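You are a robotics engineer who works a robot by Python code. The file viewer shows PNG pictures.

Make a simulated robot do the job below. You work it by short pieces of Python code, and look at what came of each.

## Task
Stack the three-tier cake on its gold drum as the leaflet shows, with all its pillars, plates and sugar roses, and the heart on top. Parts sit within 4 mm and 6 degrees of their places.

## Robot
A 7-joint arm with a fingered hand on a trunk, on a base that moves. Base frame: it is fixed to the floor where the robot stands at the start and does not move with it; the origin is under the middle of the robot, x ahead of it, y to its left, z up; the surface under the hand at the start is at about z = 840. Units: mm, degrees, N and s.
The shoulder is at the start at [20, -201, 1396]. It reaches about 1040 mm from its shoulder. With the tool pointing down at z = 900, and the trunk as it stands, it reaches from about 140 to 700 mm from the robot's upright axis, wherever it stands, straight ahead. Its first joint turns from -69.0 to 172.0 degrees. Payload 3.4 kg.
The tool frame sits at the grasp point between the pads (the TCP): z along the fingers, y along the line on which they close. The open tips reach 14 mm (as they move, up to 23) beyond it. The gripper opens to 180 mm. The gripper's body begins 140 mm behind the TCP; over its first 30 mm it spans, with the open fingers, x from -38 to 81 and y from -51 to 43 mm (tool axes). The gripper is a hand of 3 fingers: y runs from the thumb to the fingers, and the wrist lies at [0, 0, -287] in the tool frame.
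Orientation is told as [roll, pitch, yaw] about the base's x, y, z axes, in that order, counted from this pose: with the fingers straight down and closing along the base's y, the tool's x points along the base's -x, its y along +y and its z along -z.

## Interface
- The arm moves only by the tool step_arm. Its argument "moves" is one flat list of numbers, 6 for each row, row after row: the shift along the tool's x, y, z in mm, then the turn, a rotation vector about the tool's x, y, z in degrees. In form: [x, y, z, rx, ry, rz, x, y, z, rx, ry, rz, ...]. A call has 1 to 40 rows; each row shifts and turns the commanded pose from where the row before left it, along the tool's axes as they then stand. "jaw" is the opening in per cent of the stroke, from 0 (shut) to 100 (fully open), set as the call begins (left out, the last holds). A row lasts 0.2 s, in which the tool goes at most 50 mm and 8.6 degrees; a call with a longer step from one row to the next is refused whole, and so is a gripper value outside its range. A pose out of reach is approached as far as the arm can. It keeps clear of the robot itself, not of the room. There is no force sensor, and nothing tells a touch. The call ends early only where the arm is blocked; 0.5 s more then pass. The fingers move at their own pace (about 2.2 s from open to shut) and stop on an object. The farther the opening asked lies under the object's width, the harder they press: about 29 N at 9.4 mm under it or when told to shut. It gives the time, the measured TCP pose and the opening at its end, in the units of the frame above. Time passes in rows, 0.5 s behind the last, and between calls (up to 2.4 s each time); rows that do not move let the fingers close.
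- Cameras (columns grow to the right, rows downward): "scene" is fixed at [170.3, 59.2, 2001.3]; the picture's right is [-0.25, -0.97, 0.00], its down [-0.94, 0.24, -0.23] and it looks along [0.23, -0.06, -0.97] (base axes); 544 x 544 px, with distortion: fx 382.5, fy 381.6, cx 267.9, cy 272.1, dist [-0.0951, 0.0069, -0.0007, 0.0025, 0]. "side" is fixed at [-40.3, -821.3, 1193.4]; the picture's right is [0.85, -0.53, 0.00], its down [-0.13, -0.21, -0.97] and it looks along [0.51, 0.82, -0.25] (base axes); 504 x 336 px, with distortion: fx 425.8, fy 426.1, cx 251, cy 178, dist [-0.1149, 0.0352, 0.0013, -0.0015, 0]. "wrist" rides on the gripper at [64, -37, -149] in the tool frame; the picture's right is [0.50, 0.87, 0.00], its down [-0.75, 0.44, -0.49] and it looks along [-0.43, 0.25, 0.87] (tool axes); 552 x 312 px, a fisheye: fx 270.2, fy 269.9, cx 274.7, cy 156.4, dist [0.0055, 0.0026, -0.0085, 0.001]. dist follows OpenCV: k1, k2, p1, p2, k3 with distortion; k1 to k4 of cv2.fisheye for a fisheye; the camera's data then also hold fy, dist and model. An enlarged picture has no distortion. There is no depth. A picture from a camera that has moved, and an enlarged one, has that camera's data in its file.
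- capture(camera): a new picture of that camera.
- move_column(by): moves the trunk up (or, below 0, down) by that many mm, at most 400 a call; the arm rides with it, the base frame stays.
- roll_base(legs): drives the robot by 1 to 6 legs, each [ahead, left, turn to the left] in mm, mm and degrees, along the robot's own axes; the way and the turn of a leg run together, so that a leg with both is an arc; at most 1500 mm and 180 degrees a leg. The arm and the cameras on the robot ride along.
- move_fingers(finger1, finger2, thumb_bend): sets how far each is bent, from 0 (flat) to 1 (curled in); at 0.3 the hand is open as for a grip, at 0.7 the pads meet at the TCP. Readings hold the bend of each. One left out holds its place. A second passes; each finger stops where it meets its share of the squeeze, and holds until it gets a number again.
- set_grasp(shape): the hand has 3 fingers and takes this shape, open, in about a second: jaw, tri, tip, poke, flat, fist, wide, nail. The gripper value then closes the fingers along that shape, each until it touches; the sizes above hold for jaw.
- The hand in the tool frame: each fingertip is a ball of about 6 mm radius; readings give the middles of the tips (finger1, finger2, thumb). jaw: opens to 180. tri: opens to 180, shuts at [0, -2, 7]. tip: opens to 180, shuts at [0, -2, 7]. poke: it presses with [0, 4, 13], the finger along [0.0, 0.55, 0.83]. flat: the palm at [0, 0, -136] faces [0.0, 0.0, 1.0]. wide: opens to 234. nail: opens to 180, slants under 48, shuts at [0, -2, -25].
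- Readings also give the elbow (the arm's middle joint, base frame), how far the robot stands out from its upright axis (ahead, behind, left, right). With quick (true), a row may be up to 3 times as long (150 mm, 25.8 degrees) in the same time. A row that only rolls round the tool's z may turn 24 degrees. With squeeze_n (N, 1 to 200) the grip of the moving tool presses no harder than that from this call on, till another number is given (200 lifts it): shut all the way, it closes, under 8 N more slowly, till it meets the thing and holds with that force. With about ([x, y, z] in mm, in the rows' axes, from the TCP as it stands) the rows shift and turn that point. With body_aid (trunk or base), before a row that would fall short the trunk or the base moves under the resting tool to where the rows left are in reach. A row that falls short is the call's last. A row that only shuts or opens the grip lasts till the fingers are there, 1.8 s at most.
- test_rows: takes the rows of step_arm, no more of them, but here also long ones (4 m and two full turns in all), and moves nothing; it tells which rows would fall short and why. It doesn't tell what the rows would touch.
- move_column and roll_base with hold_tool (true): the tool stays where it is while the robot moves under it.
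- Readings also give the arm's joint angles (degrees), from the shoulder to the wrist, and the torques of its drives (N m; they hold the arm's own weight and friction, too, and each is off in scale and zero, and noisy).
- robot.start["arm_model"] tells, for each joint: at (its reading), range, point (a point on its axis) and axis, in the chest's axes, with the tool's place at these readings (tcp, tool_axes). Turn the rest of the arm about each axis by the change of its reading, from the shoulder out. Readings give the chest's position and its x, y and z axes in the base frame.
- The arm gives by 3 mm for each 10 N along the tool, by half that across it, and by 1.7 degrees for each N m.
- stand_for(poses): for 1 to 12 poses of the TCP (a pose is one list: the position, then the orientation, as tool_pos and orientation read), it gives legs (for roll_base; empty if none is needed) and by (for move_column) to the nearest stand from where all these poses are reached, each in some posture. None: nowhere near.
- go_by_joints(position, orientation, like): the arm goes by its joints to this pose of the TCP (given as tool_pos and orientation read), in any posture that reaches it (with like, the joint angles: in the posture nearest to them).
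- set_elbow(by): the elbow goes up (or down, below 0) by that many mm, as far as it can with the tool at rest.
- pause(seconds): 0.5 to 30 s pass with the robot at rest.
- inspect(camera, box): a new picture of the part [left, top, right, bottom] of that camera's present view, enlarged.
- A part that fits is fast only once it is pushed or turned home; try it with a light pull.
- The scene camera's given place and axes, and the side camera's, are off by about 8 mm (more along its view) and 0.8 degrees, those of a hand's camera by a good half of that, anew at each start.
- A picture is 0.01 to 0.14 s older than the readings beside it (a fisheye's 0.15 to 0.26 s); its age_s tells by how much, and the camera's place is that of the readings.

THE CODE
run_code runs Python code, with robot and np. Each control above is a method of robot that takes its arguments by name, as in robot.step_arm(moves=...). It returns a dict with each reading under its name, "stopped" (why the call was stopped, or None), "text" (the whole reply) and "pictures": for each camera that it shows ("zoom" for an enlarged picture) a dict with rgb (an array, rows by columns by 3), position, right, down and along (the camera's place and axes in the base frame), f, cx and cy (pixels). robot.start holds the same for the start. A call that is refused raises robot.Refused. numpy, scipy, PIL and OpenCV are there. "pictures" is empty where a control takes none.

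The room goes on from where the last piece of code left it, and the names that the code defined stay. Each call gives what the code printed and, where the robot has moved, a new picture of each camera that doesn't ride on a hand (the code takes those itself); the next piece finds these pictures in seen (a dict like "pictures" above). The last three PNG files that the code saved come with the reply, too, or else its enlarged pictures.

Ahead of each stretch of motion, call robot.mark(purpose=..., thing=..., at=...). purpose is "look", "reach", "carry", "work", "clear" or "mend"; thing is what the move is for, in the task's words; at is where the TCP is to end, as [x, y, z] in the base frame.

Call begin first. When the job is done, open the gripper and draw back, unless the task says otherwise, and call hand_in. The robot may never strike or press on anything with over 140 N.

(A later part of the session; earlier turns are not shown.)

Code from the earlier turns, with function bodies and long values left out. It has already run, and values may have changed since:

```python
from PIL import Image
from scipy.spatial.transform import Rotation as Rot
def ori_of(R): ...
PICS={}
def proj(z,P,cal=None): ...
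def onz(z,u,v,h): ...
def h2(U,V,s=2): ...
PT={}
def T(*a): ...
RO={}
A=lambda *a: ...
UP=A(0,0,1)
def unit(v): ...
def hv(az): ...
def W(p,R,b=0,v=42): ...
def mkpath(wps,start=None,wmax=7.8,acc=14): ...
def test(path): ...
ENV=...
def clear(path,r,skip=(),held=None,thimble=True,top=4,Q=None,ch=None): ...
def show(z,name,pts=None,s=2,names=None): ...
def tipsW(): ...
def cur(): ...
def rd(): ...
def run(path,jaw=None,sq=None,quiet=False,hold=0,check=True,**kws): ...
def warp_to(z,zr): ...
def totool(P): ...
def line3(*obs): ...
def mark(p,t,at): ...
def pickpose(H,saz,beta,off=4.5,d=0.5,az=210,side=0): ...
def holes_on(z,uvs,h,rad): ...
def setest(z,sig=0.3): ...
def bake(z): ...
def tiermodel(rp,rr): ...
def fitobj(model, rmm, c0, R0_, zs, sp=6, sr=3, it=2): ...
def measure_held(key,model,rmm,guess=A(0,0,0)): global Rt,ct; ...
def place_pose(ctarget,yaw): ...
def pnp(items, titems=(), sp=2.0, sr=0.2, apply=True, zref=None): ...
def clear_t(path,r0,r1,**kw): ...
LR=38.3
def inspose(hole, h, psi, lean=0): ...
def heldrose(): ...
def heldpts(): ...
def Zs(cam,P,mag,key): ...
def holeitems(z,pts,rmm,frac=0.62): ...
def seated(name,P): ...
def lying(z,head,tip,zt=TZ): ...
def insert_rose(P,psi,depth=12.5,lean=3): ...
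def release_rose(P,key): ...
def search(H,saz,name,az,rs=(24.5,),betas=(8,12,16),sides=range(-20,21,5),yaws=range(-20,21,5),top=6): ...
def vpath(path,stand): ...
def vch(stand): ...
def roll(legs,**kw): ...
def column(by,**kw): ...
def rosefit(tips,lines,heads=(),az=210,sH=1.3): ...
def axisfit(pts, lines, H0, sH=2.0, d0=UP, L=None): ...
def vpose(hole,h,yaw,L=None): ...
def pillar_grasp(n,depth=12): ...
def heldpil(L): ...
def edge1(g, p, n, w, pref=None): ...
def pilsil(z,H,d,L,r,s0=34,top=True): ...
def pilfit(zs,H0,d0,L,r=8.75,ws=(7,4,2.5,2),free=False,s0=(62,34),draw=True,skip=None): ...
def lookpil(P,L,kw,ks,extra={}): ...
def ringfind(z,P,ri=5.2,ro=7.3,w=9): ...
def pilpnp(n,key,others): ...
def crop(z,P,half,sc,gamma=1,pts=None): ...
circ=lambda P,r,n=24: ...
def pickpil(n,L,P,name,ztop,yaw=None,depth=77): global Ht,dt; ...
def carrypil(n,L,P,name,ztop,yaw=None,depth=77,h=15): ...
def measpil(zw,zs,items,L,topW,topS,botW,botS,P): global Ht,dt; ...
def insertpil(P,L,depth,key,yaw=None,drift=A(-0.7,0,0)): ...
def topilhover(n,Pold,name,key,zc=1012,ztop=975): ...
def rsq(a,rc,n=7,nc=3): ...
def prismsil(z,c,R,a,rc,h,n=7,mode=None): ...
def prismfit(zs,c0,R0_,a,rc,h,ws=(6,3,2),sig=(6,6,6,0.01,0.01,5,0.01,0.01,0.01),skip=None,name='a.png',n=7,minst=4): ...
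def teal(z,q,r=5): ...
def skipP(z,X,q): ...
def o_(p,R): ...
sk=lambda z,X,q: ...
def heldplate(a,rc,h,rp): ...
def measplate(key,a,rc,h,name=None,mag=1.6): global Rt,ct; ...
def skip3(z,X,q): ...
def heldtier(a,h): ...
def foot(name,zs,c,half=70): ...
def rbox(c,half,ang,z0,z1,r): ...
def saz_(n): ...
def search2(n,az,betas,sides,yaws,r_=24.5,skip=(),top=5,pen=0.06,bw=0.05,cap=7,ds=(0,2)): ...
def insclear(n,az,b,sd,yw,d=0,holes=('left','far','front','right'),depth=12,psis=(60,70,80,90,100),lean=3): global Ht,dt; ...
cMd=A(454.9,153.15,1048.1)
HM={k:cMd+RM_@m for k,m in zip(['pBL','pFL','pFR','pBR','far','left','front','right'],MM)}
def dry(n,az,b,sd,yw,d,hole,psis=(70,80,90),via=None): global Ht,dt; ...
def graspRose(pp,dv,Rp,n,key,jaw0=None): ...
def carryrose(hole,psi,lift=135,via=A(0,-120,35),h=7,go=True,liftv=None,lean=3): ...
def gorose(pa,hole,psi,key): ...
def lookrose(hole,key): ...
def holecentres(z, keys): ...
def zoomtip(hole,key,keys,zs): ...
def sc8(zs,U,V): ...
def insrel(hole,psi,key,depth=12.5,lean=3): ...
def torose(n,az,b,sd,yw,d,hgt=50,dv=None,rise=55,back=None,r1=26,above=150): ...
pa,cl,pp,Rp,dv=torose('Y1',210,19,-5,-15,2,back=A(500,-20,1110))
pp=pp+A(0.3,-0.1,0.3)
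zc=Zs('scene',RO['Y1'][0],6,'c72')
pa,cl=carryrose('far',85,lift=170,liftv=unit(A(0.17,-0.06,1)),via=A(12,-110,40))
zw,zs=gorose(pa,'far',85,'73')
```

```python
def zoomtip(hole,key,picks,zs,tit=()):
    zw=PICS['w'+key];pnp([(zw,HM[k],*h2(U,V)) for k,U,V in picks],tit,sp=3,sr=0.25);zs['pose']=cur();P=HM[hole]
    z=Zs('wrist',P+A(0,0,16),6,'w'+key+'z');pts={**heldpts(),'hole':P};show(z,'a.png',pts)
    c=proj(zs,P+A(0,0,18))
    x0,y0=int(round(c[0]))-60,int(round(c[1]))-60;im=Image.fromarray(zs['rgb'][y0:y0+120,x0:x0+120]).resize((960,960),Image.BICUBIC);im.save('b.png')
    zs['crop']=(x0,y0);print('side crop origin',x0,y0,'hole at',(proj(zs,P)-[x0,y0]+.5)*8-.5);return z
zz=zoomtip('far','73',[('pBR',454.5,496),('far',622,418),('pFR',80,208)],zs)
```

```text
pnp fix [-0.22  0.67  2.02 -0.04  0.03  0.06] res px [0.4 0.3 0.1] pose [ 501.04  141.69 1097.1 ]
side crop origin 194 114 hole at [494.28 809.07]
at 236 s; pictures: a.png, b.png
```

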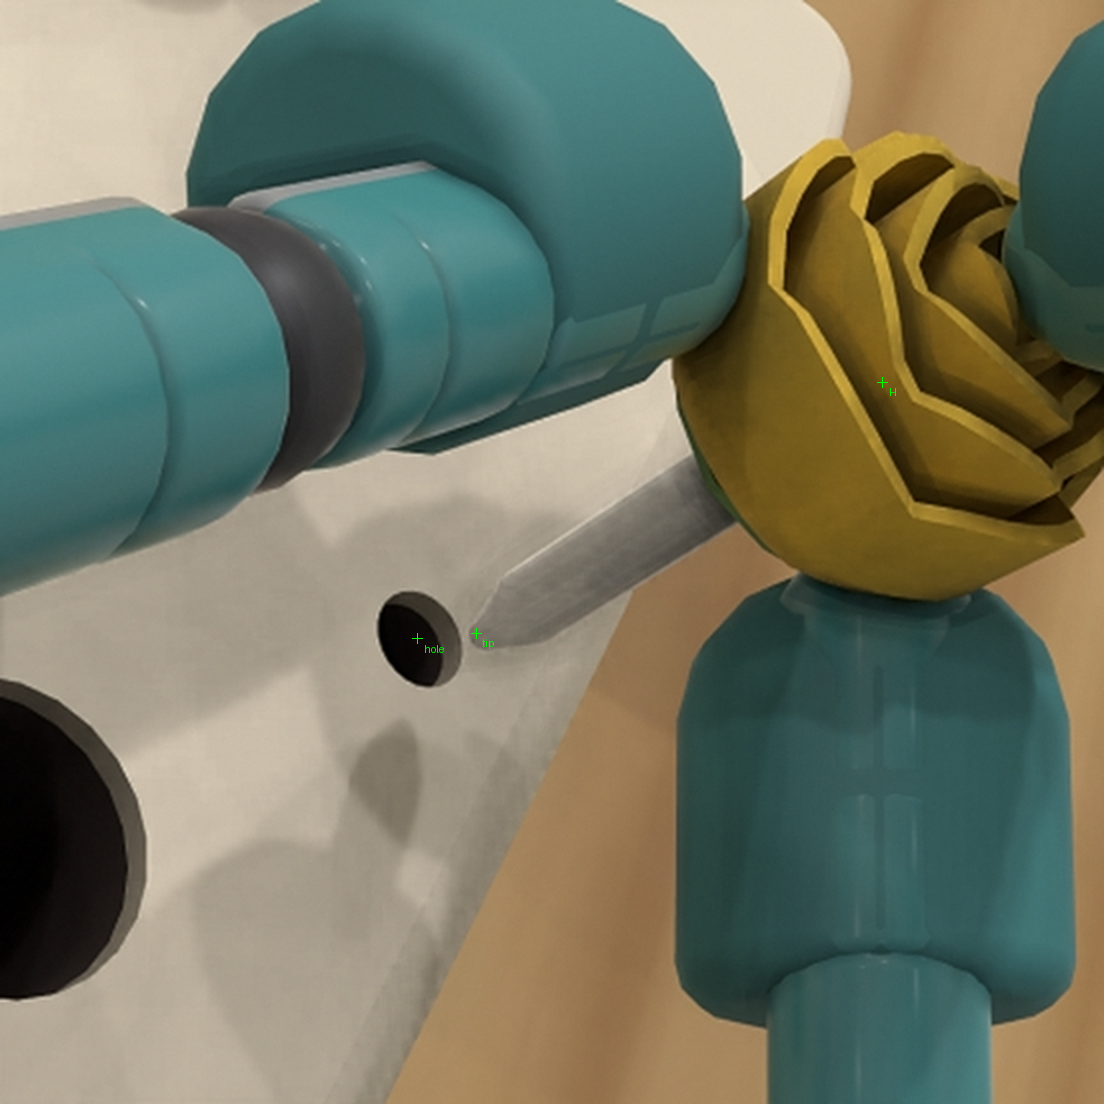

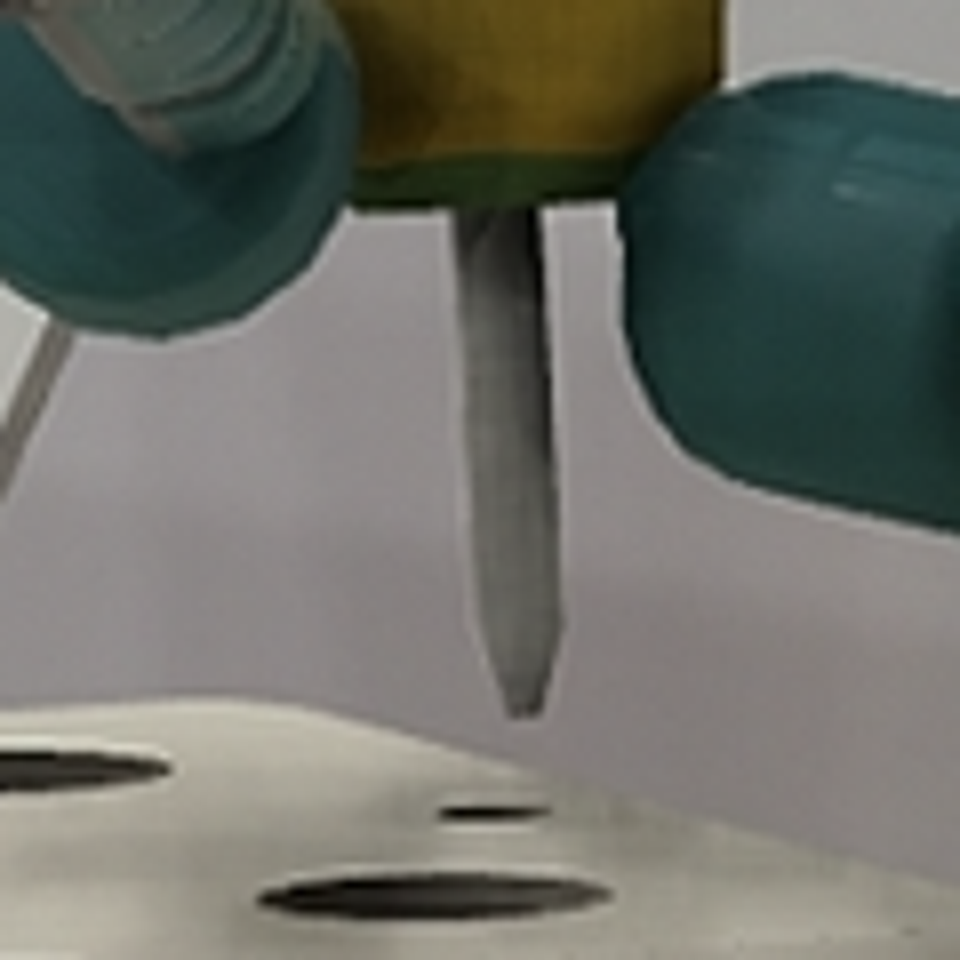

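```python
Ht,dt=rosefit([(zz,479,638),(zs,*sc8(zs,525,715))],[(zz,712,488),(zs,*sc8(zs,499,230))],[(zz,883,380)],az=200)
P=HM['far'];e1=heldpts()['tip']-P;e2=T(('w73z',479,638),('s73',*sc8(zs,525,715)))[0]-T(('w73z',420,639),('s73',*sc8(zs,495,812)))[0];print('tip-hole',e1,'dir',cur()[1]@dt,'direct',e2)
if np.linalg.norm((e1-e2)[:2])<1.2: insrel('far',85,'74',depth=14)
```

```text
head [-1.65  1.45  8.2 ] az 194.7 pitch 21.8 tip [-36.05  -7.6   22.39] res [-0.1 -0.   0.2 -1.7 -0.9  0.3  0.  -0.1 -1.4  1.1  1.7]
tip-hole [ 1.21 -1.8   6.26] dir [ 0.01 -0.05 -1.  ] direct [ 1.4  -1.23  5.44]
clear [(8.5, 'mid', 'f1_0', 0), (39.3, 'yL', 'f2_0', 0)] turn 1.0577353970715024
t 237.2 stopped None pos [500.2, 143.1, 1076.2] ori [29.5, 61.0, -61.9] open 20.7 q [101.  68. -99. 114. 148. -44.  10.] elb [ 179. -314. 1265.]
  read-plan [-0.29 -0.16 -0.69] rot [-0.24 -0.46  0.42] tips [[13.4, 8.0, 6.9], [-13.8, 9.4, 7.0], [-0.3, -15.2, 7.0]]
at 237 s; pictures: scene, side, a.png, b.png
```

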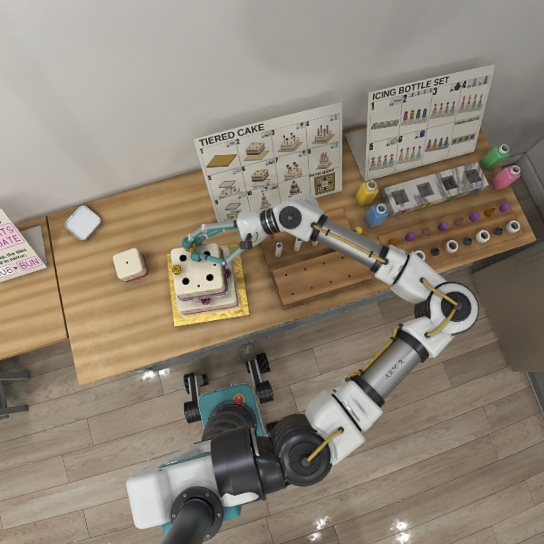

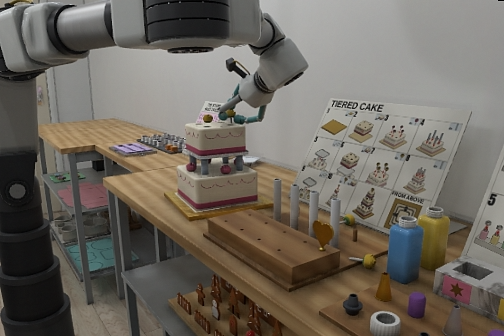

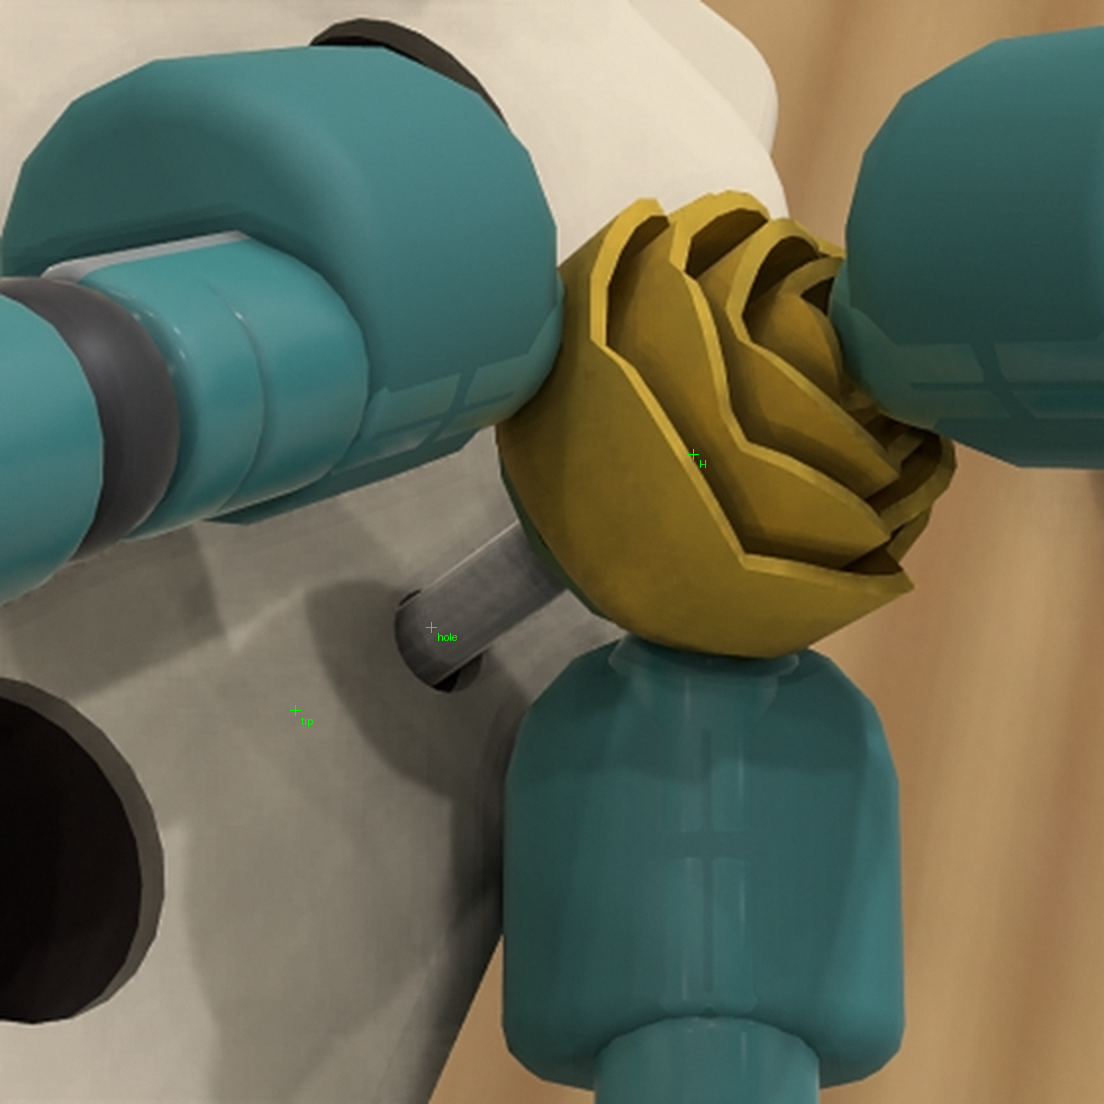

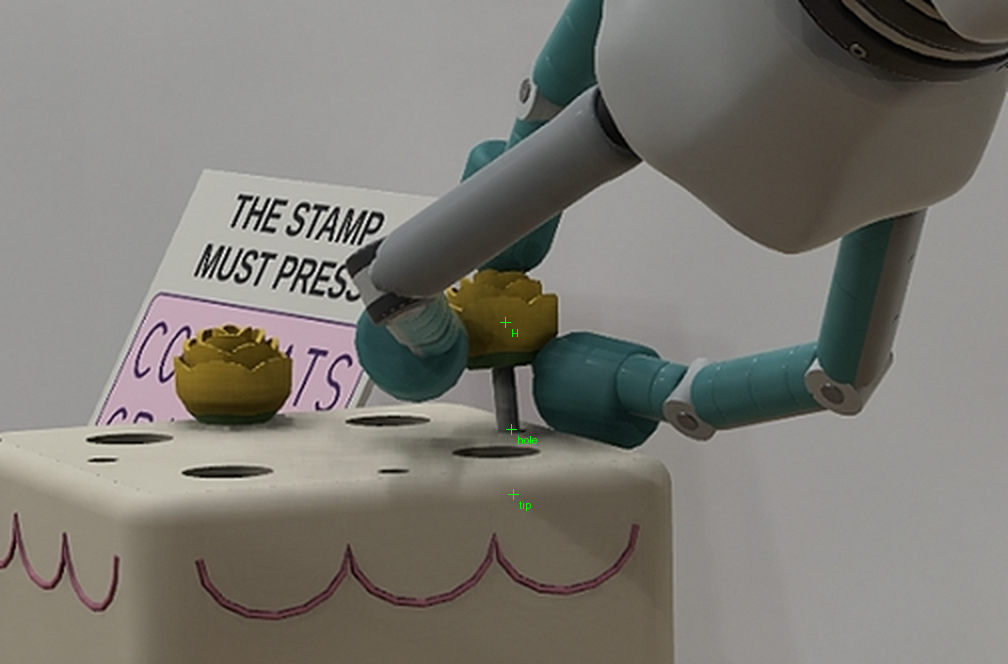

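```python
release_rose(P,'w75');seated('yB',P)
pa,cl,pp,Rp,dv=torose('Y2',210,-18,0,0,0,hgt=45,dv=UP,back=A(590,-110,1090),r1=23,above=140)
print(ori_of(Rp),test(pa))
```

```text
t 238.3 stopped None pos [500.1, 142.5, 1076.4] ori [29.5, 61.0, -61.9] open 40.3 q [101.  68. -99. 114. 148. -44.  10.] elb [ 179. -314. 1265.]
  read-plan [-0.32 -0.93 -2.42] rot [-0.14 -0.18  0.18] tips [[21.2, 13.1, 7.1], [-23.2, 14.2, 7.3], [0.1, -25.5, 7.1]]
19 [(23.6, 'leaflet', 'f0_0', 15), (27.4, 'Y2', 'f2_0', 15), (42.4, 'yB', 'f1_0', 0), (47.3, 'table', 'f1_0', 15), (47.5, 'peg1', 'f2_0', 15)] marg [59. 70. 42. 26. 16. 44. 73.] end [  95.   66. -105.  103.   76.  -63.   99.]
  last [(1.0, 'leaflet', 'f0_0', 0), (2.3, 'table', 'f1_0', 0), (15.1, 'tray', 'f1_0', 0), (22.3, 'peg1', 'f2_1', 0), (27.0, 'peg2', 'f1_1', 0)]
[   9.23   15.52 -146.94] every row is in reach
at 238 s; pictures: scene, side, a.png
```

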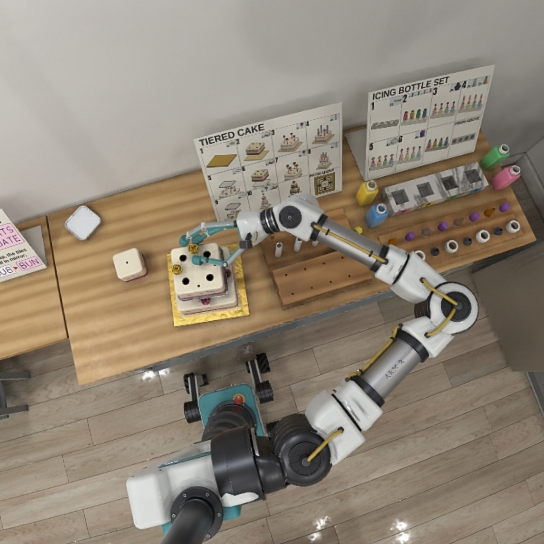

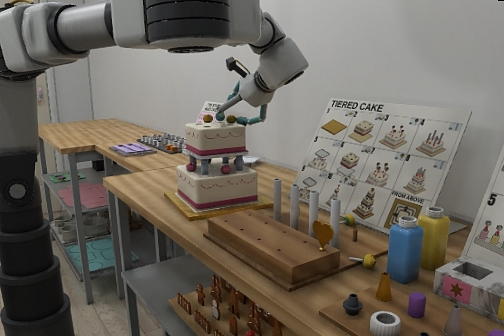

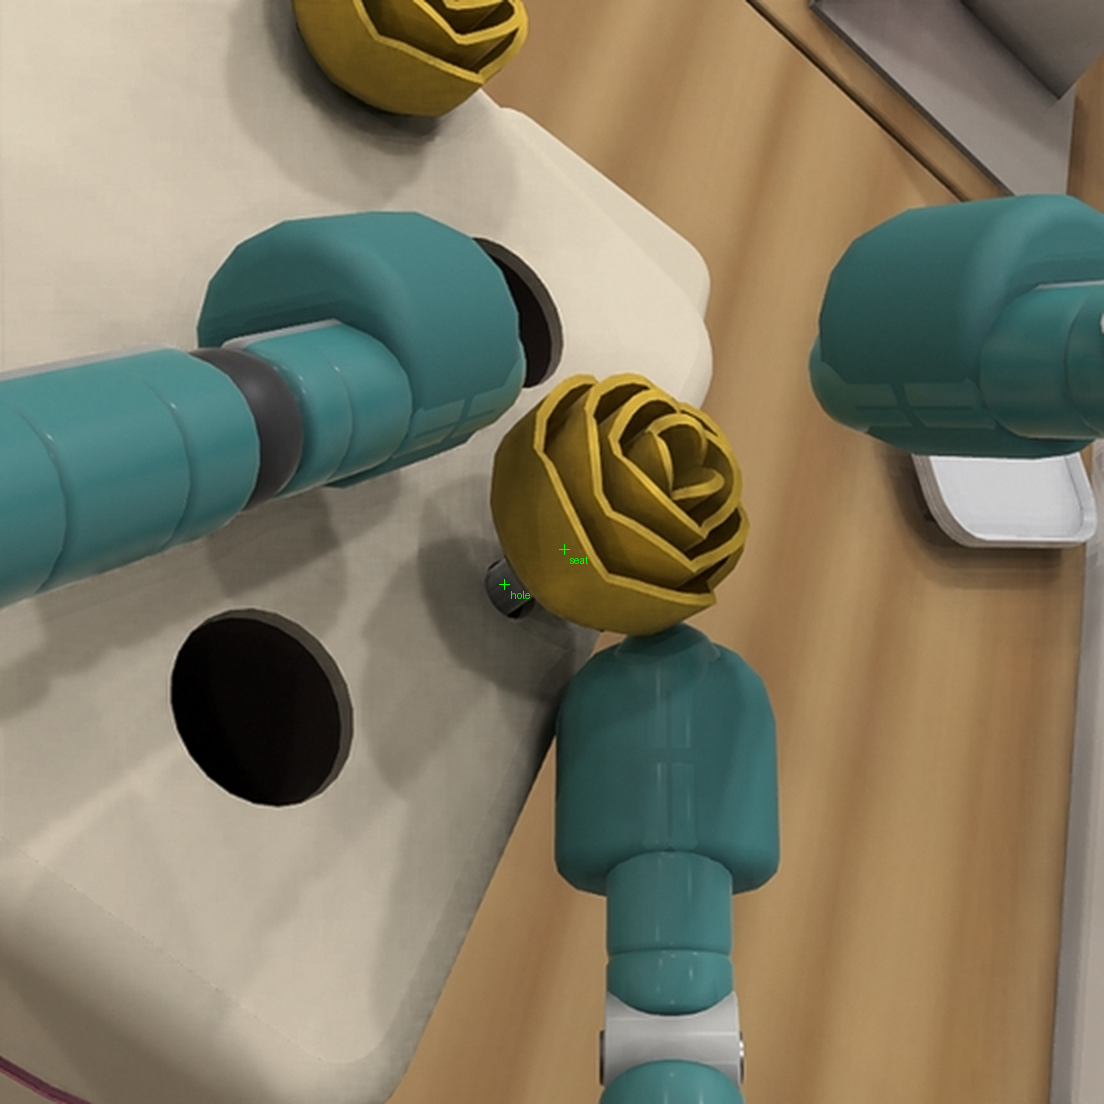

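```python
zw=Zs('wrist',P+A(0,0,12),6,'w76');zs=Zs('side',P+A(0,0,20),6,'s76');pts={'seat':P+A(0,0,10.5),'hole':P,**tipsW()};show(zw,'a.png',pts);show(zs,'b.png',pts)
print({k:v-P for k,v in tipsW().items()})
```

```text
{'t0': array([ 6.2 , 10.98, 48.86]), 't1': array([17.33, -7.74, 10.15]), 't2': array([-26.51,   0.89,  21.22])}
at 238 s; pictures: a.png, b.png
```

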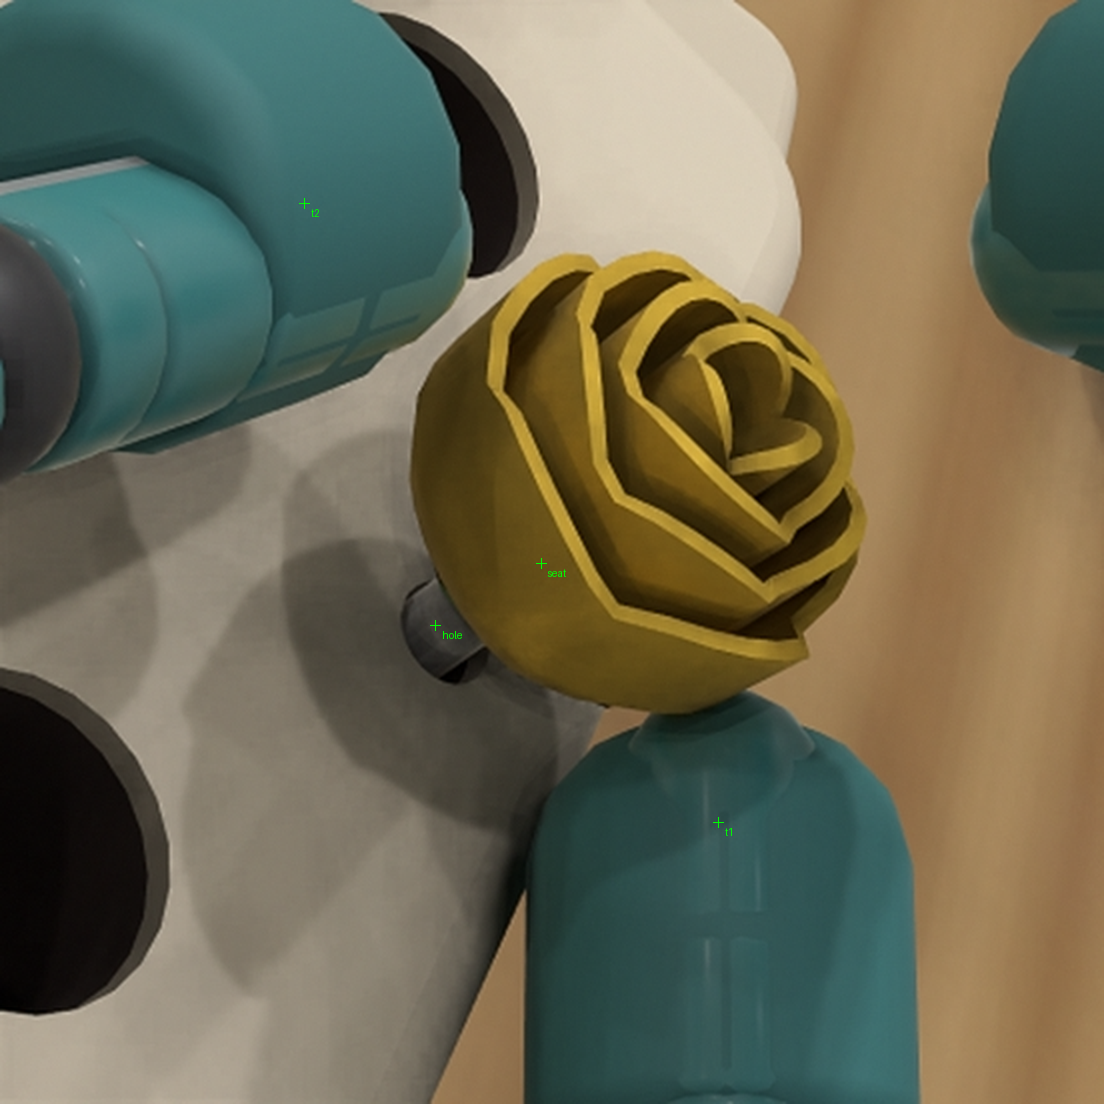

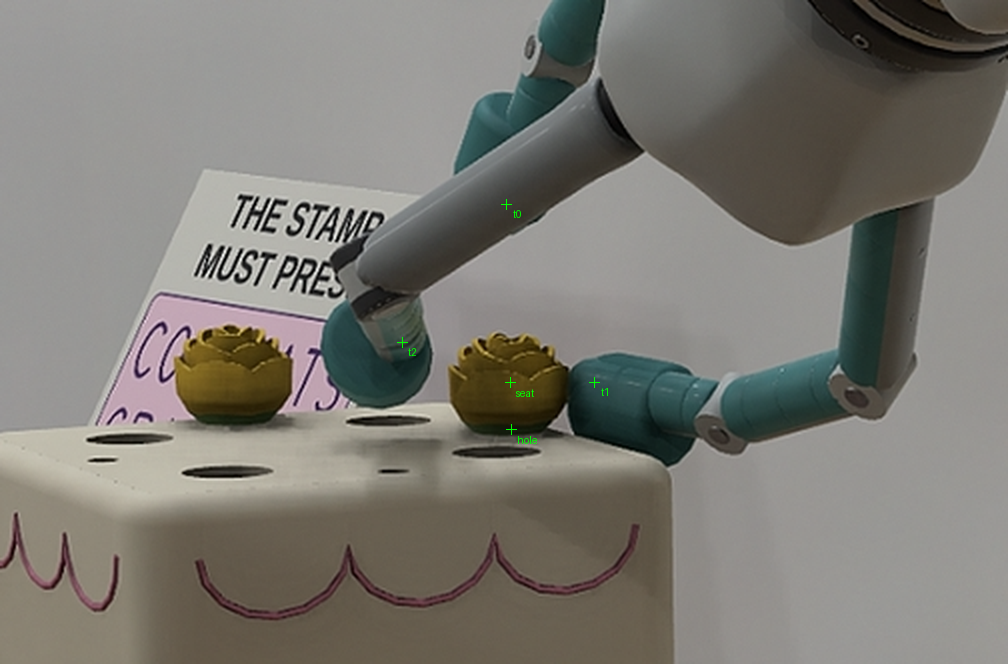

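```python
tp,tR=cur()
top=pp+UP*140;Rm=tR@Rot.from_rotvec(Rot.from_matrix(tR.T@Rp).as_rotvec()*0.75).as_matrix()
pa=mkpath([W(tp+A(5,-3,4),tR,3,8),W(tp+A(8,-10,52),tR,18,25),W(A(590,-110,1090),Rm,70,42),W(top,Rp,40,42),W(pp+UP*45,Rp,0,25)])
print(len(pa),clear(pa[1:],24,thimble=False))
mark('reach','sugar rose',pp)
run(pa,jaw=34/2.34)
zw=Zs('wrist',RO['Y2'][0]+A(-35,0,0),1.7,'w77')
show(zw,'a.png',{'Y2':RO['Y2'][0],'t':RO['Y2'][0]+LR*RO['Y2'][1],'Y3':RO['Y3'][0],**{k:PT[k] for k in ['hb2','hb3','W1','W2','W3','trayBR']}})
zs=Zs('side',RO['Y2'][0]+A(0,0,20),6,'s77');show(zs,'b.png',{'Y2':RO['Y2'][0],**tipsW()})
zs=Zs('side',cMd,6,'s77b');show(zs,'c.png',{k:HM[k]+A(0,0,10.5) for k in ['left','far']})
```

```text
19 [(4.0, 'yB', 'f1_0', 0), (14.9, 'mid', 'f1_0', 0), (22.9, 'leaflet', 'f0_0', 17), (27.8, 'Y2', 'f2_0', 17)]
t 242.6 stopped None pos [616.6, -172.4, 903.0] ori [8.9, 15.3, -147.1] open 34.7 q [ 108.   64. -122.  104.   80.  -58.  102.] elb [ 195. -304. 1279.]
  read-plan [-1.36  0.66 -1.42] rot [ 0.14  0.36 -0.07] tips [[20.6, 12.3, 6.8], [-19.7, 11.8, 7.1], [-0.1, -22.5, 6.8]]
at 243 s; pictures: scene, side, a.png, b.png, c.png
```

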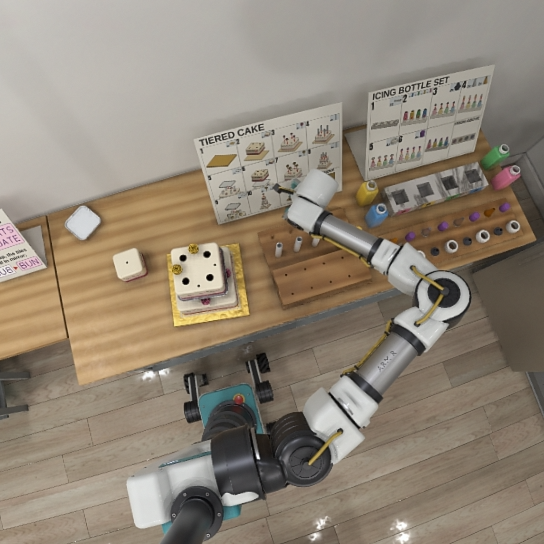

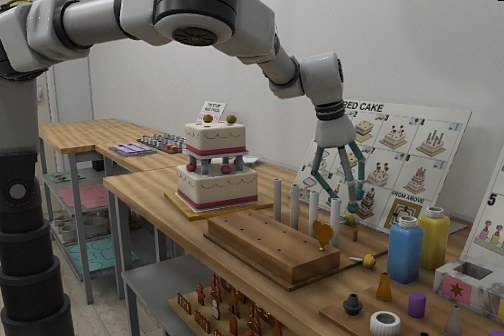

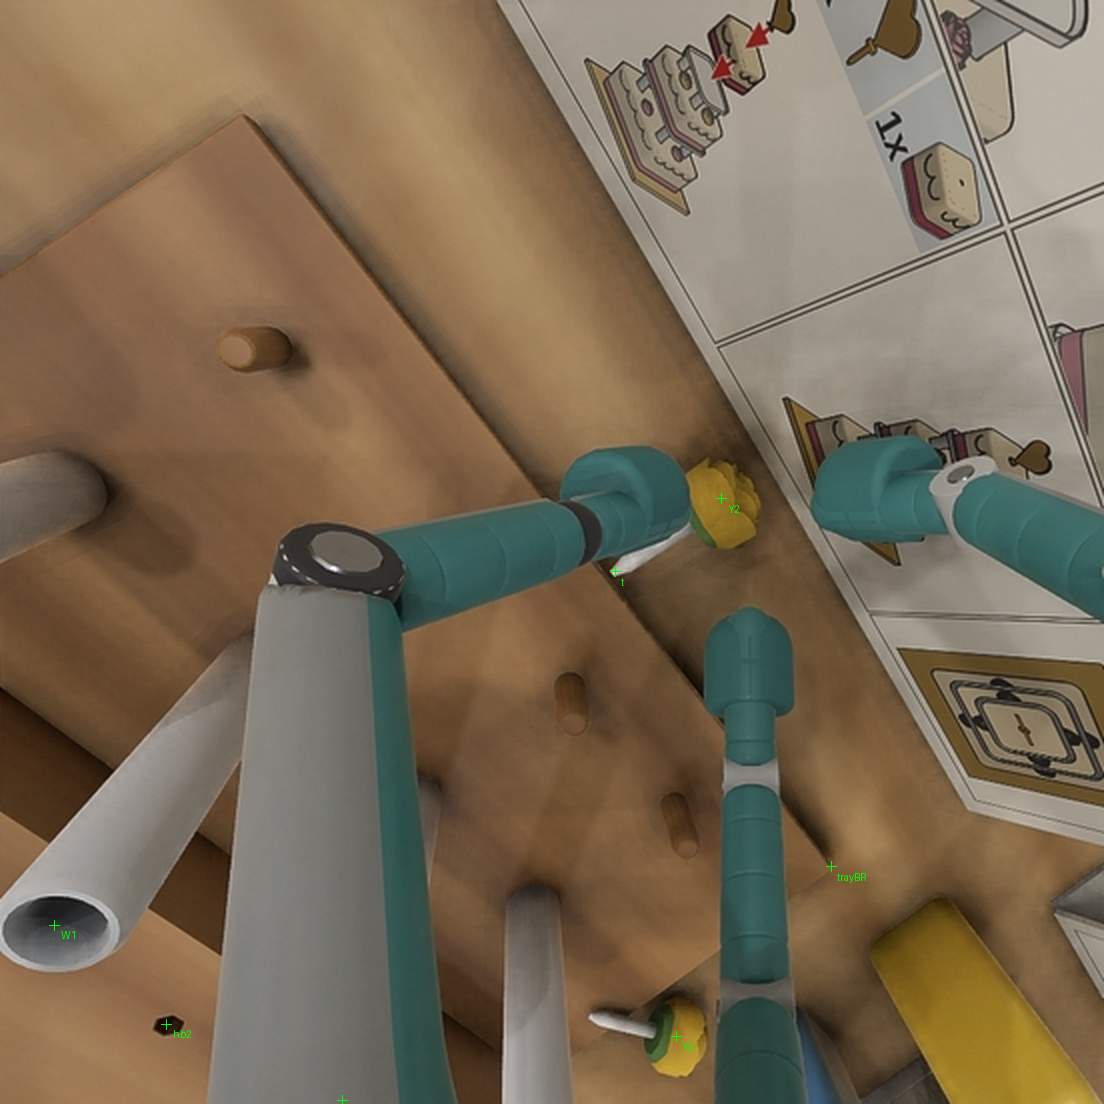

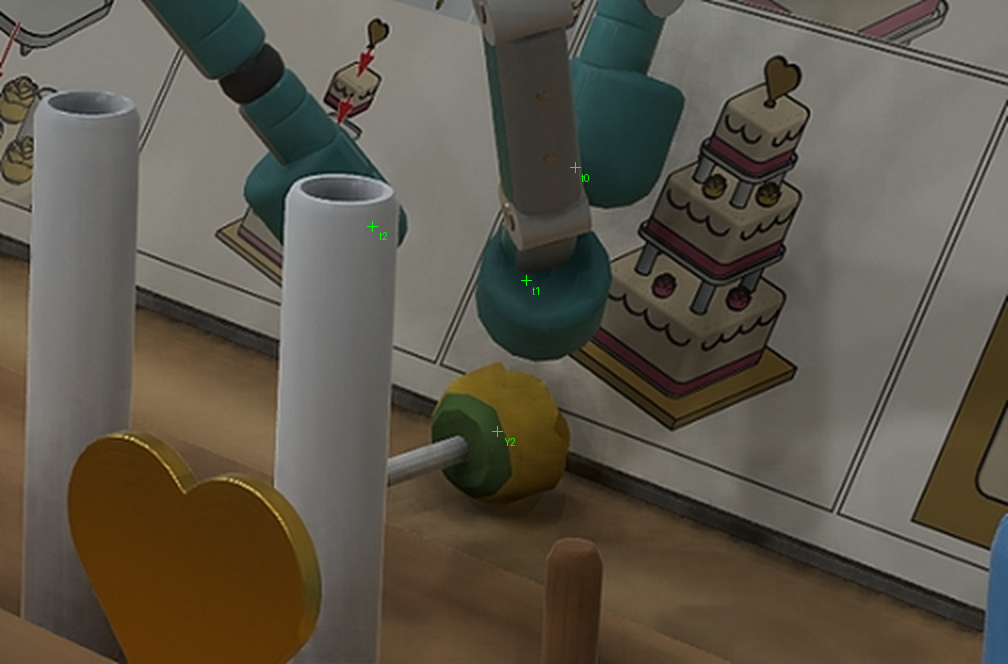

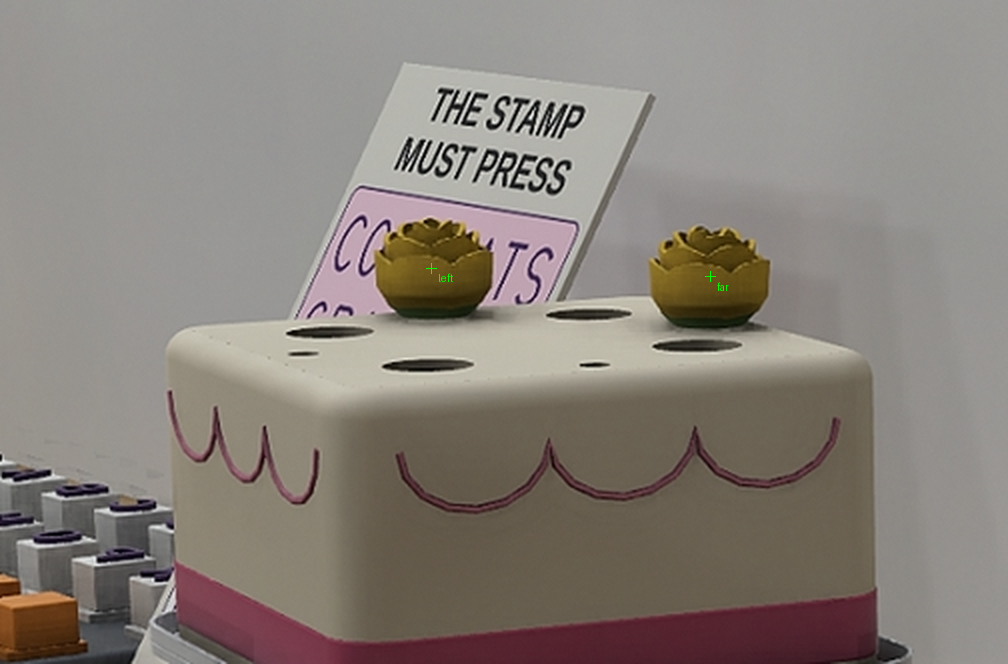

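```python
items=holeitems(zw,[PT['hb2']],3.5)+[(zw,PT['W1'],*h2(59,930)),(zw,A(482.4,-316.6,849.3),*h2(590,1016)),(zw,A(584.67,-174.14,852),*h2(612,573)),(zw,PT['trayBR'],*h2(832,869))]
pt=onz(PICS['w49'],*h2(852,336),872.3);print('peg0 top',pt,onz(PICS['w49'],*h2(729,419),872.3))
items.append((zw,onz(PICS['w49'],*h2(729,419),872.3),*h2(240,349)))
pnp(items)
for a,b in [((718,346),(440,361)),((868,616),(838,511))]:
    Q_,e=T(('w77',*a),('s77',*b));print(Q_,e,'dist in model',ENV['leaflet'](Q_[None]))
print('rose',T(('w77',722,503),('s77',501,433)))
tpp=pp+Rp@A(*(hv(30)*23.5)[:2],7);print('flower-side tip',tpp,ENV['leaflet'](tpp[None]))
```

```text
peg0 top [546.88 -80.29 872.3 ] [ 548.61 -140.23  872.3 ]
pnp fix [ 0.74  0.61  0.6   0.06 -0.08 -0.1 ] res px [  0.7   1.2   2.1   0.6   0.8 110.9] pose [ 616.26 -172.39  903.47]
[ 644.78 -134.81  852.36] [0. 0.] dist in model [0.31]
[ 646.91 -236.02  852.27] [0.4 0.4] dist in model [1.17]
rose (array([ 623.3 , -173.64,  853.33]), array([0., 0.]))
flower-side tip [ 642.46 -172.29  860.02] [7.17]
at 243 s; pictures: none, as the robot has not moved
```

```python
items=items[:-1]
Q0=T(('w49',852,336),('w46',736,420));print('peg0',Q0)
items.append((zw,Q0[0],*h2(240,349)))
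pnp(items)
for a,b in [((718,346),(440,361)),((868,616),(838,511))]:
    Q_,e=T(('w77',*a),('s77',*b));print(Q_,e,'dist in model',ENV['leaflet'](Q_[None]))
print('rose',T(('w77',722,503),('s77',501,433)),RO['Y2'][0])
```

```text
peg0 (array([547.76, -78.98, 869.74]), array([0.4, 0.4]))
pnp fix [-0.12 -0.01 -0.15 -0.02 -0.03 -0.01] res px [1.  1.1 2.  0.8 0.6 1.1] pose [ 616.14 -172.41  903.33]
[ 644.69 -134.84  852.38] [0. 0.] dist in model [0.4]
[ 646.83 -236.03  852.26] [0.4 0.4] dist in model [1.24]
rose (array([ 623.22, -173.65,  853.34]), array([0., 0.])) [ 623.07 -172.9   853.4 ]
at 243 s; pictures: none, as the robot has not moved
```

```python
RO['Y2']=(A(623.15,-173.4,853.4),RO['Y2'][1])
pp,Rp=pickpose(RO['Y2'][0],saz_('Y2'),-18,off=3.9,d=0,az=210);pp=pp+UP*0.8
print(clear([(pp,Rp)],23.5,thimble=False,skip=('Y2',)))
zw,zs=graspRose(pp,UP,Rp,'Y2','78')
```

```text
[(1.6, 'leaflet', 'f0_0', 0), (2.7, 'table', 'f1_0', 0), (14.8, 'tray', 'f1_0', 0), (21.6, 'peg1', 'f2_1', 0)]
t 244.4 stopped None pos [616.9, -174.9, 859.6] ori [8.9, 15.3, -147.1] open 34.7 q [ 102.   63. -122.  103.   76.  -53.  103.] elb [ 205. -301. 1262.]
  read-plan [-0.29 -1.31 -0.34] rot [ 0.14  0.36 -0.07] tips [[20.6, 12.3, 6.8], [-19.7, 11.8, 7.1], [-0.1, -22.5, 6.8]]
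grip: t 245.7 open 23.7 tips [[13.7, 8.8, 7.4], [-13.9, 8.1, 6.2], [-0.6, -16.2, 6.3]] pos [616.8, -174.8, 859.7] None
at 246 s; pictures: scene, side, a.png, b.png
```

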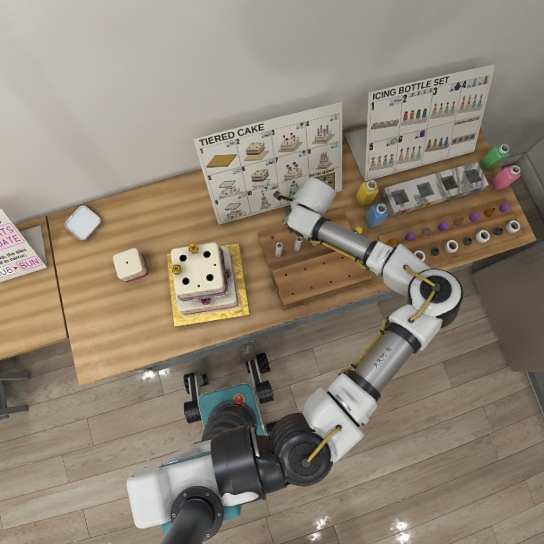

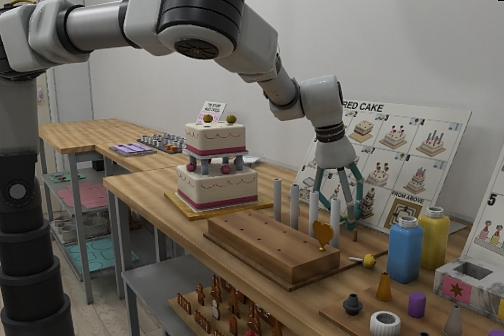

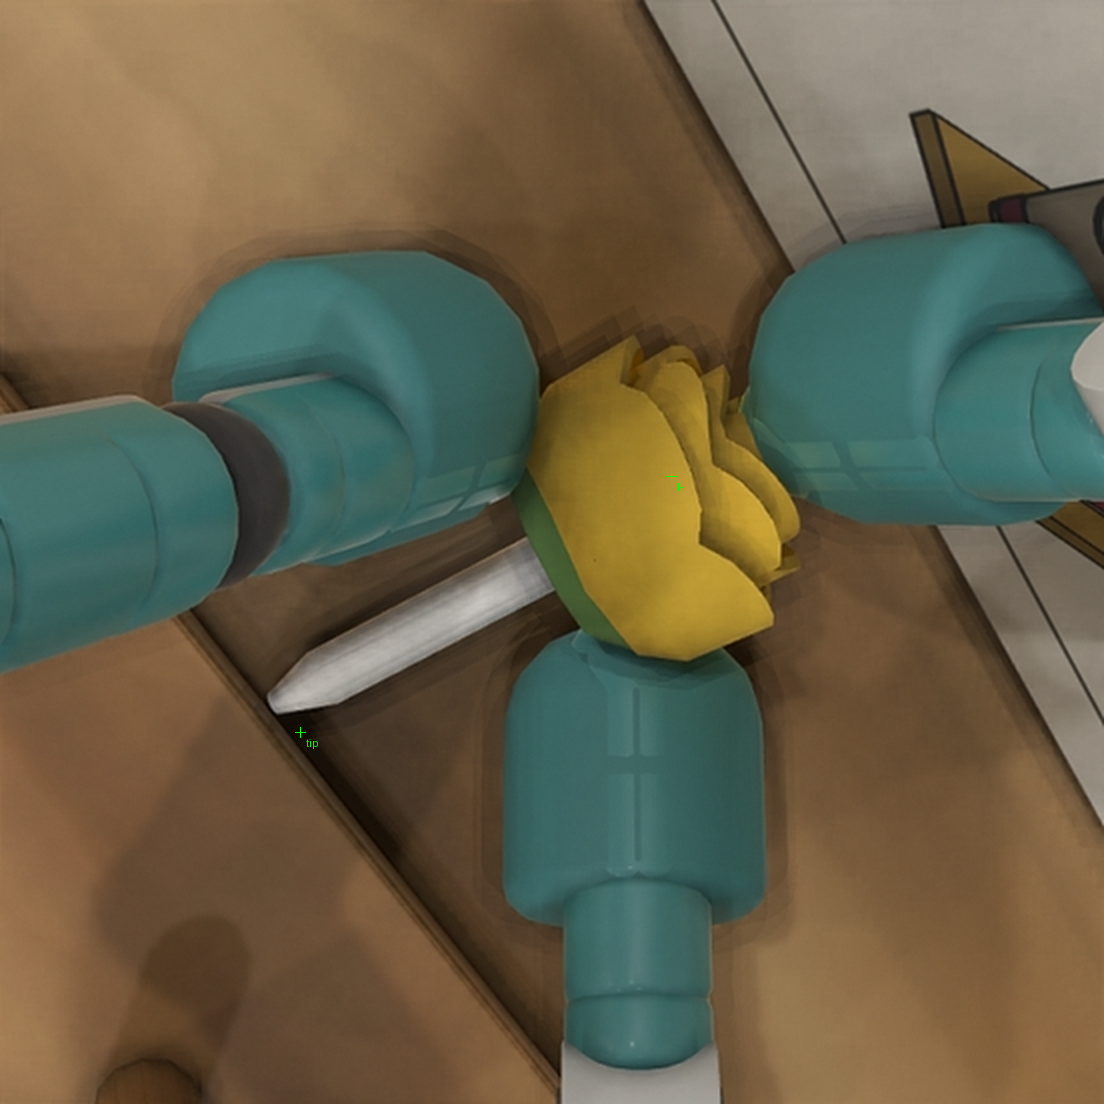

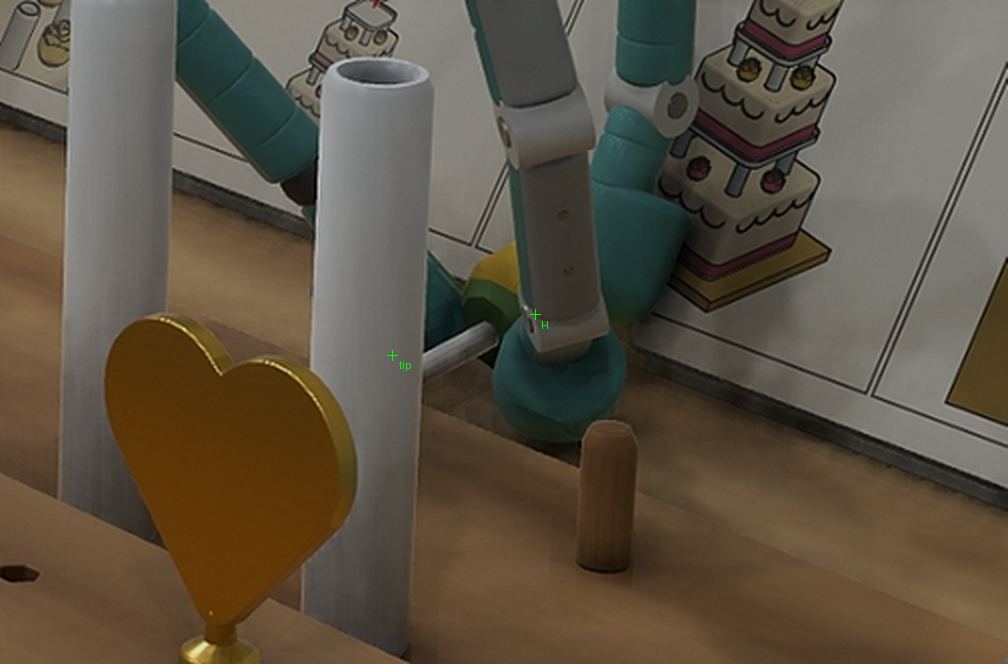

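```python
Ht,dt=rosefit([(zw,273,704)],[(zw,540,566),(zs,487,333),(zs,424,368)],[(zw,660,500)],az=210)
tp,tR=cur();print(heldpts(),tR@dt)
for h in ('front','right'):
    for lean in (3,7):
        print(h,lean,[(psi,clear([inspose(HM[h],-12,psi,lean)],17,thimble=False,top=1)[0][0],clear([inspose(HM[h],-9.5,psi,lean)],25,thimble=False,top=1)[0][0]) for psi in (30,45,60,70,80,90)])
```

```text
head [1.75 1.46 5.73] az 212.1 pitch -4.5 tip [-30.6  -18.81   2.7 ] res [ 0.   0.1 -0.1  0.5  0.2 -0.1  0.   0.5  0.6 -0.2]
{'H': array([ 620.92, -174.17,  855.17]), 'tip': array([ 583.65, -173.9 ,  846.38])} [-0.97  0.01 -0.23]
front 3 [(30, -7.1, -6.4), (45, -7.1, -6.4), (60, -7.9, -7.4), (70, -8.2, -8.4), (80, -9.4, -9.4), (90, -10.5, -10.4)]
front 7 [(30, -4.5, -4.2), (45, -4.5, -4.2), (60, -5.1, -4.7), (70, -5.1, -5.2), (80, -5.8, -5.7), (90, -6.8, -6.2)]
right 3 [(30, -10.1, -10.0), (45, -10.1, -9.7), (60, -7.6, -8.8), (70, -5.2, -5.9), (80, -0.8, -1.6), (90, 0.9, 0.3)]
right 7 [(30, -7.5, -7.8), (45, -7.5, -7.4), (60, -6.1, -7.1), (70, -4.5, -5.1), (80, -0.3, -1.0), (90, 1.4, 1.0)]
at 246 s; pictures: none, as the robot has not moved
```

```python
HtY2,dtY2=Ht.copy(),dt.copy()
seated('yR',HM['right'])
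def insc2(n,az,b,sd,yw,d,hole,psis,depth=12):
    global Ht,dt
    pp,Rp=pickpose(RO[n][0],saz_(n)+yw,b,off=3*max(0,1-abs(yw)/45),d=0,az=az,side=sd);pp=pp+UP*d
    Ht=Rp.T@(RO[n][0]-pp);dt=Rp.T@RO[n][1];out=[]
    for psi in psis:
        c1=clear([inspose(HM[hole],-depth,psi,3)],17,thimble=False,top=2);c2=clear([inspose(HM[hole],-depth+2.5,psi,3)],25,thimble=False,top=2)
        out.append((psi,[c[:2] for c in c1],[c[:2] for c in c2]))
    print(n,az,b,sd,yw);[print('   ',o) for o in out]
insc2('Y3',210,14,-18,38,1,'front',(45,55,65,75))
insc2('Y3',210,15,0,0,0,'front',(45,55,65,75,85))
dry('Y3',210,14,-18,38,1,'front',psis=(50,60,70))
ENV.pop('yR');Ht,dt=HtY2.copy(),dtY2.copy()
```

```text
Y3 210 14 -18 38
    (45, [(4.3, 'mid'), (23.4, 'yR')], [(1.5, 'mid'), (22.7, 'yR')])
    (55, [(3.8, 'mid'), (19.7, 'yR')], [(1.4, 'mid'), (20.4, 'yR')])
    (65, [(2.9, 'mid'), (18.2, 'yR')], [(0.9, 'mid'), (19.3, 'yR')])
    (75, [(1.1, 'mid'), (19.2, 'yR')], [(-0.2, 'mid'), (21.1, 'yR')])
Y3 210 15 0 0
    (45, [(3.8, 'mid'), (18.6, 'yR')], [(3.6, 'mid'), (16.2, 'yR')])
    (55, [(3.8, 'mid'), (10.2, 'yR')], [(3.6, 'mid'), (6.6, 'yR')])
    (65, [(2.7, 'yR'), (3.8, 'mid')], [(-2.4, 'yR'), (3.6, 'mid')])
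    (75, [(-5.3, 'yR'), (3.8, 'mid')], [(-10.4, 'yR'), (3.6, 'mid')])
    (85, [(-13.7, 'yR'), (3.8, 'mid')], [(-17.5, 'yR'), (3.6, 'mid')])
210 50 rows 11 24 pick [  89.   62. -103.   51.  119.  -88.   66.] end [ 61.  97. -81. 144.  27. -20.  69.] marg [61. 36. 27.  0. 45. 16. 70.] turn 128.0 would fall short: row 29, 30, 31, 32, 33, 34 (row 29: joint 4, 5 at its end (1 is at the shoulder); short by 1
210 60 rows 11 24 pick [  90.   62. -103.   51.  119.  -88.   66.] end [ 85.  94. -92. 144.  75. -21.  28.] marg [58. 40. 27.  0. 44. 16. 70.] turn 135.0 would fall short: row 32, 33, 34 (row 32: joint 4, 5 at its end (1 is at the shoulder); short by 34.0 mm and 0
210 70 rows 11 25 pick [  89.   62. -103.   51.  119.  -88.   66.] end [ 98.  88. -96. 144. 112. -27.  -3.] marg [58. 44. 27.  0. 29. 16. 70.] turn 142.0 would fall short: row 33 (row 33: joint 4 at its end (1 is at the shoulder); short by 5.0 mm and 0.0 degrees;
at 246 s; pictures: scene, side
```

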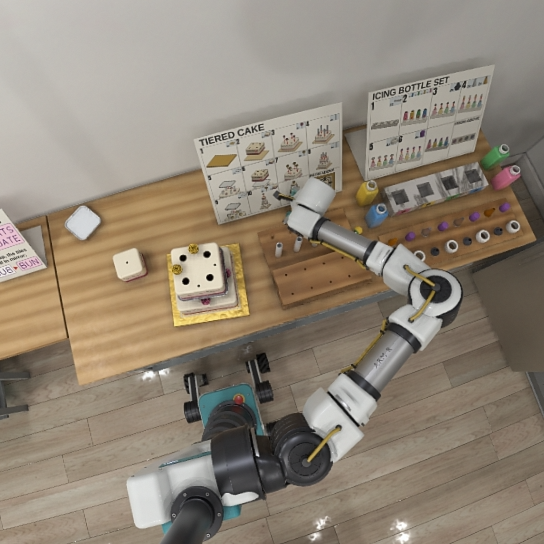

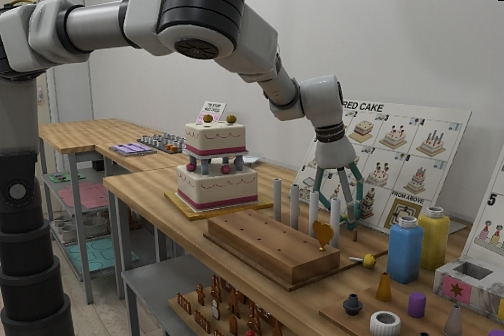

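```python
ENV.pop('Y2')
for psi in (84,88,92):
    print(psi,[(dep,clear([inspose(HM['right'],-dep,psi,5)],17,thimble=False,top=1)[0][:3],clear([inspose(HM['right'],-dep+2.5,psi,5)],24,thimble=False,top=1)[0][:3]) for dep in (10,12)])
pa,cl=carryrose('right',88,lift=160,liftv=unit(A(-0.1,0,1)),via=A(25,-110,35),lean=5)
print(clear(pa[:3],17,held=heldrose(),thimble=False,top=4,skip=('table',)),test(pa))
```

```text
84 [(10, (2.3, 'mid', 'f2_0'), (2.1, 'mid', 'f2_0')), (12, (0.5, 'mid', 'f2_0'), (0.2, 'mid', 'f2_0'))]
88 [(10, (3.2, 'mid', 'f2_0'), (2.8, 'mid', 'f2_0')), (12, (1.4, 'mid', 'f2_0'), (1.0, 'mid', 'f2_0'))]
92 [(10, (1.6, 'mid', 'f1_1'), (1.9, 'mid', 'f1_1')), (12, (0.2, 'mid', 'f1_1'), (0.5, 'mid', 'f1_0'))]
23 [(6.7, 'mid', 'held', 20), (26.7, 'leaflet', 'f0_0', 0), (31.9, 'tray', 'held', 0), (32.3, 'peg2', 'held', 0), (36.6, 'table', 'held', 0)] marg [60. 56. 27. 25.  0. 45. 70.] end [ 28.  69. -26. 110. 157. -61. -23.]
[(1.7, 'tray', 'held', 0), (6.2, 'leaflet', 'f0_0', 0), (23.0, 'peg1', 'f2_1', 0), (26.8, 'peg2', 'f1_1', 0)] every row is in reach
at 246 s; pictures: scene, side
```

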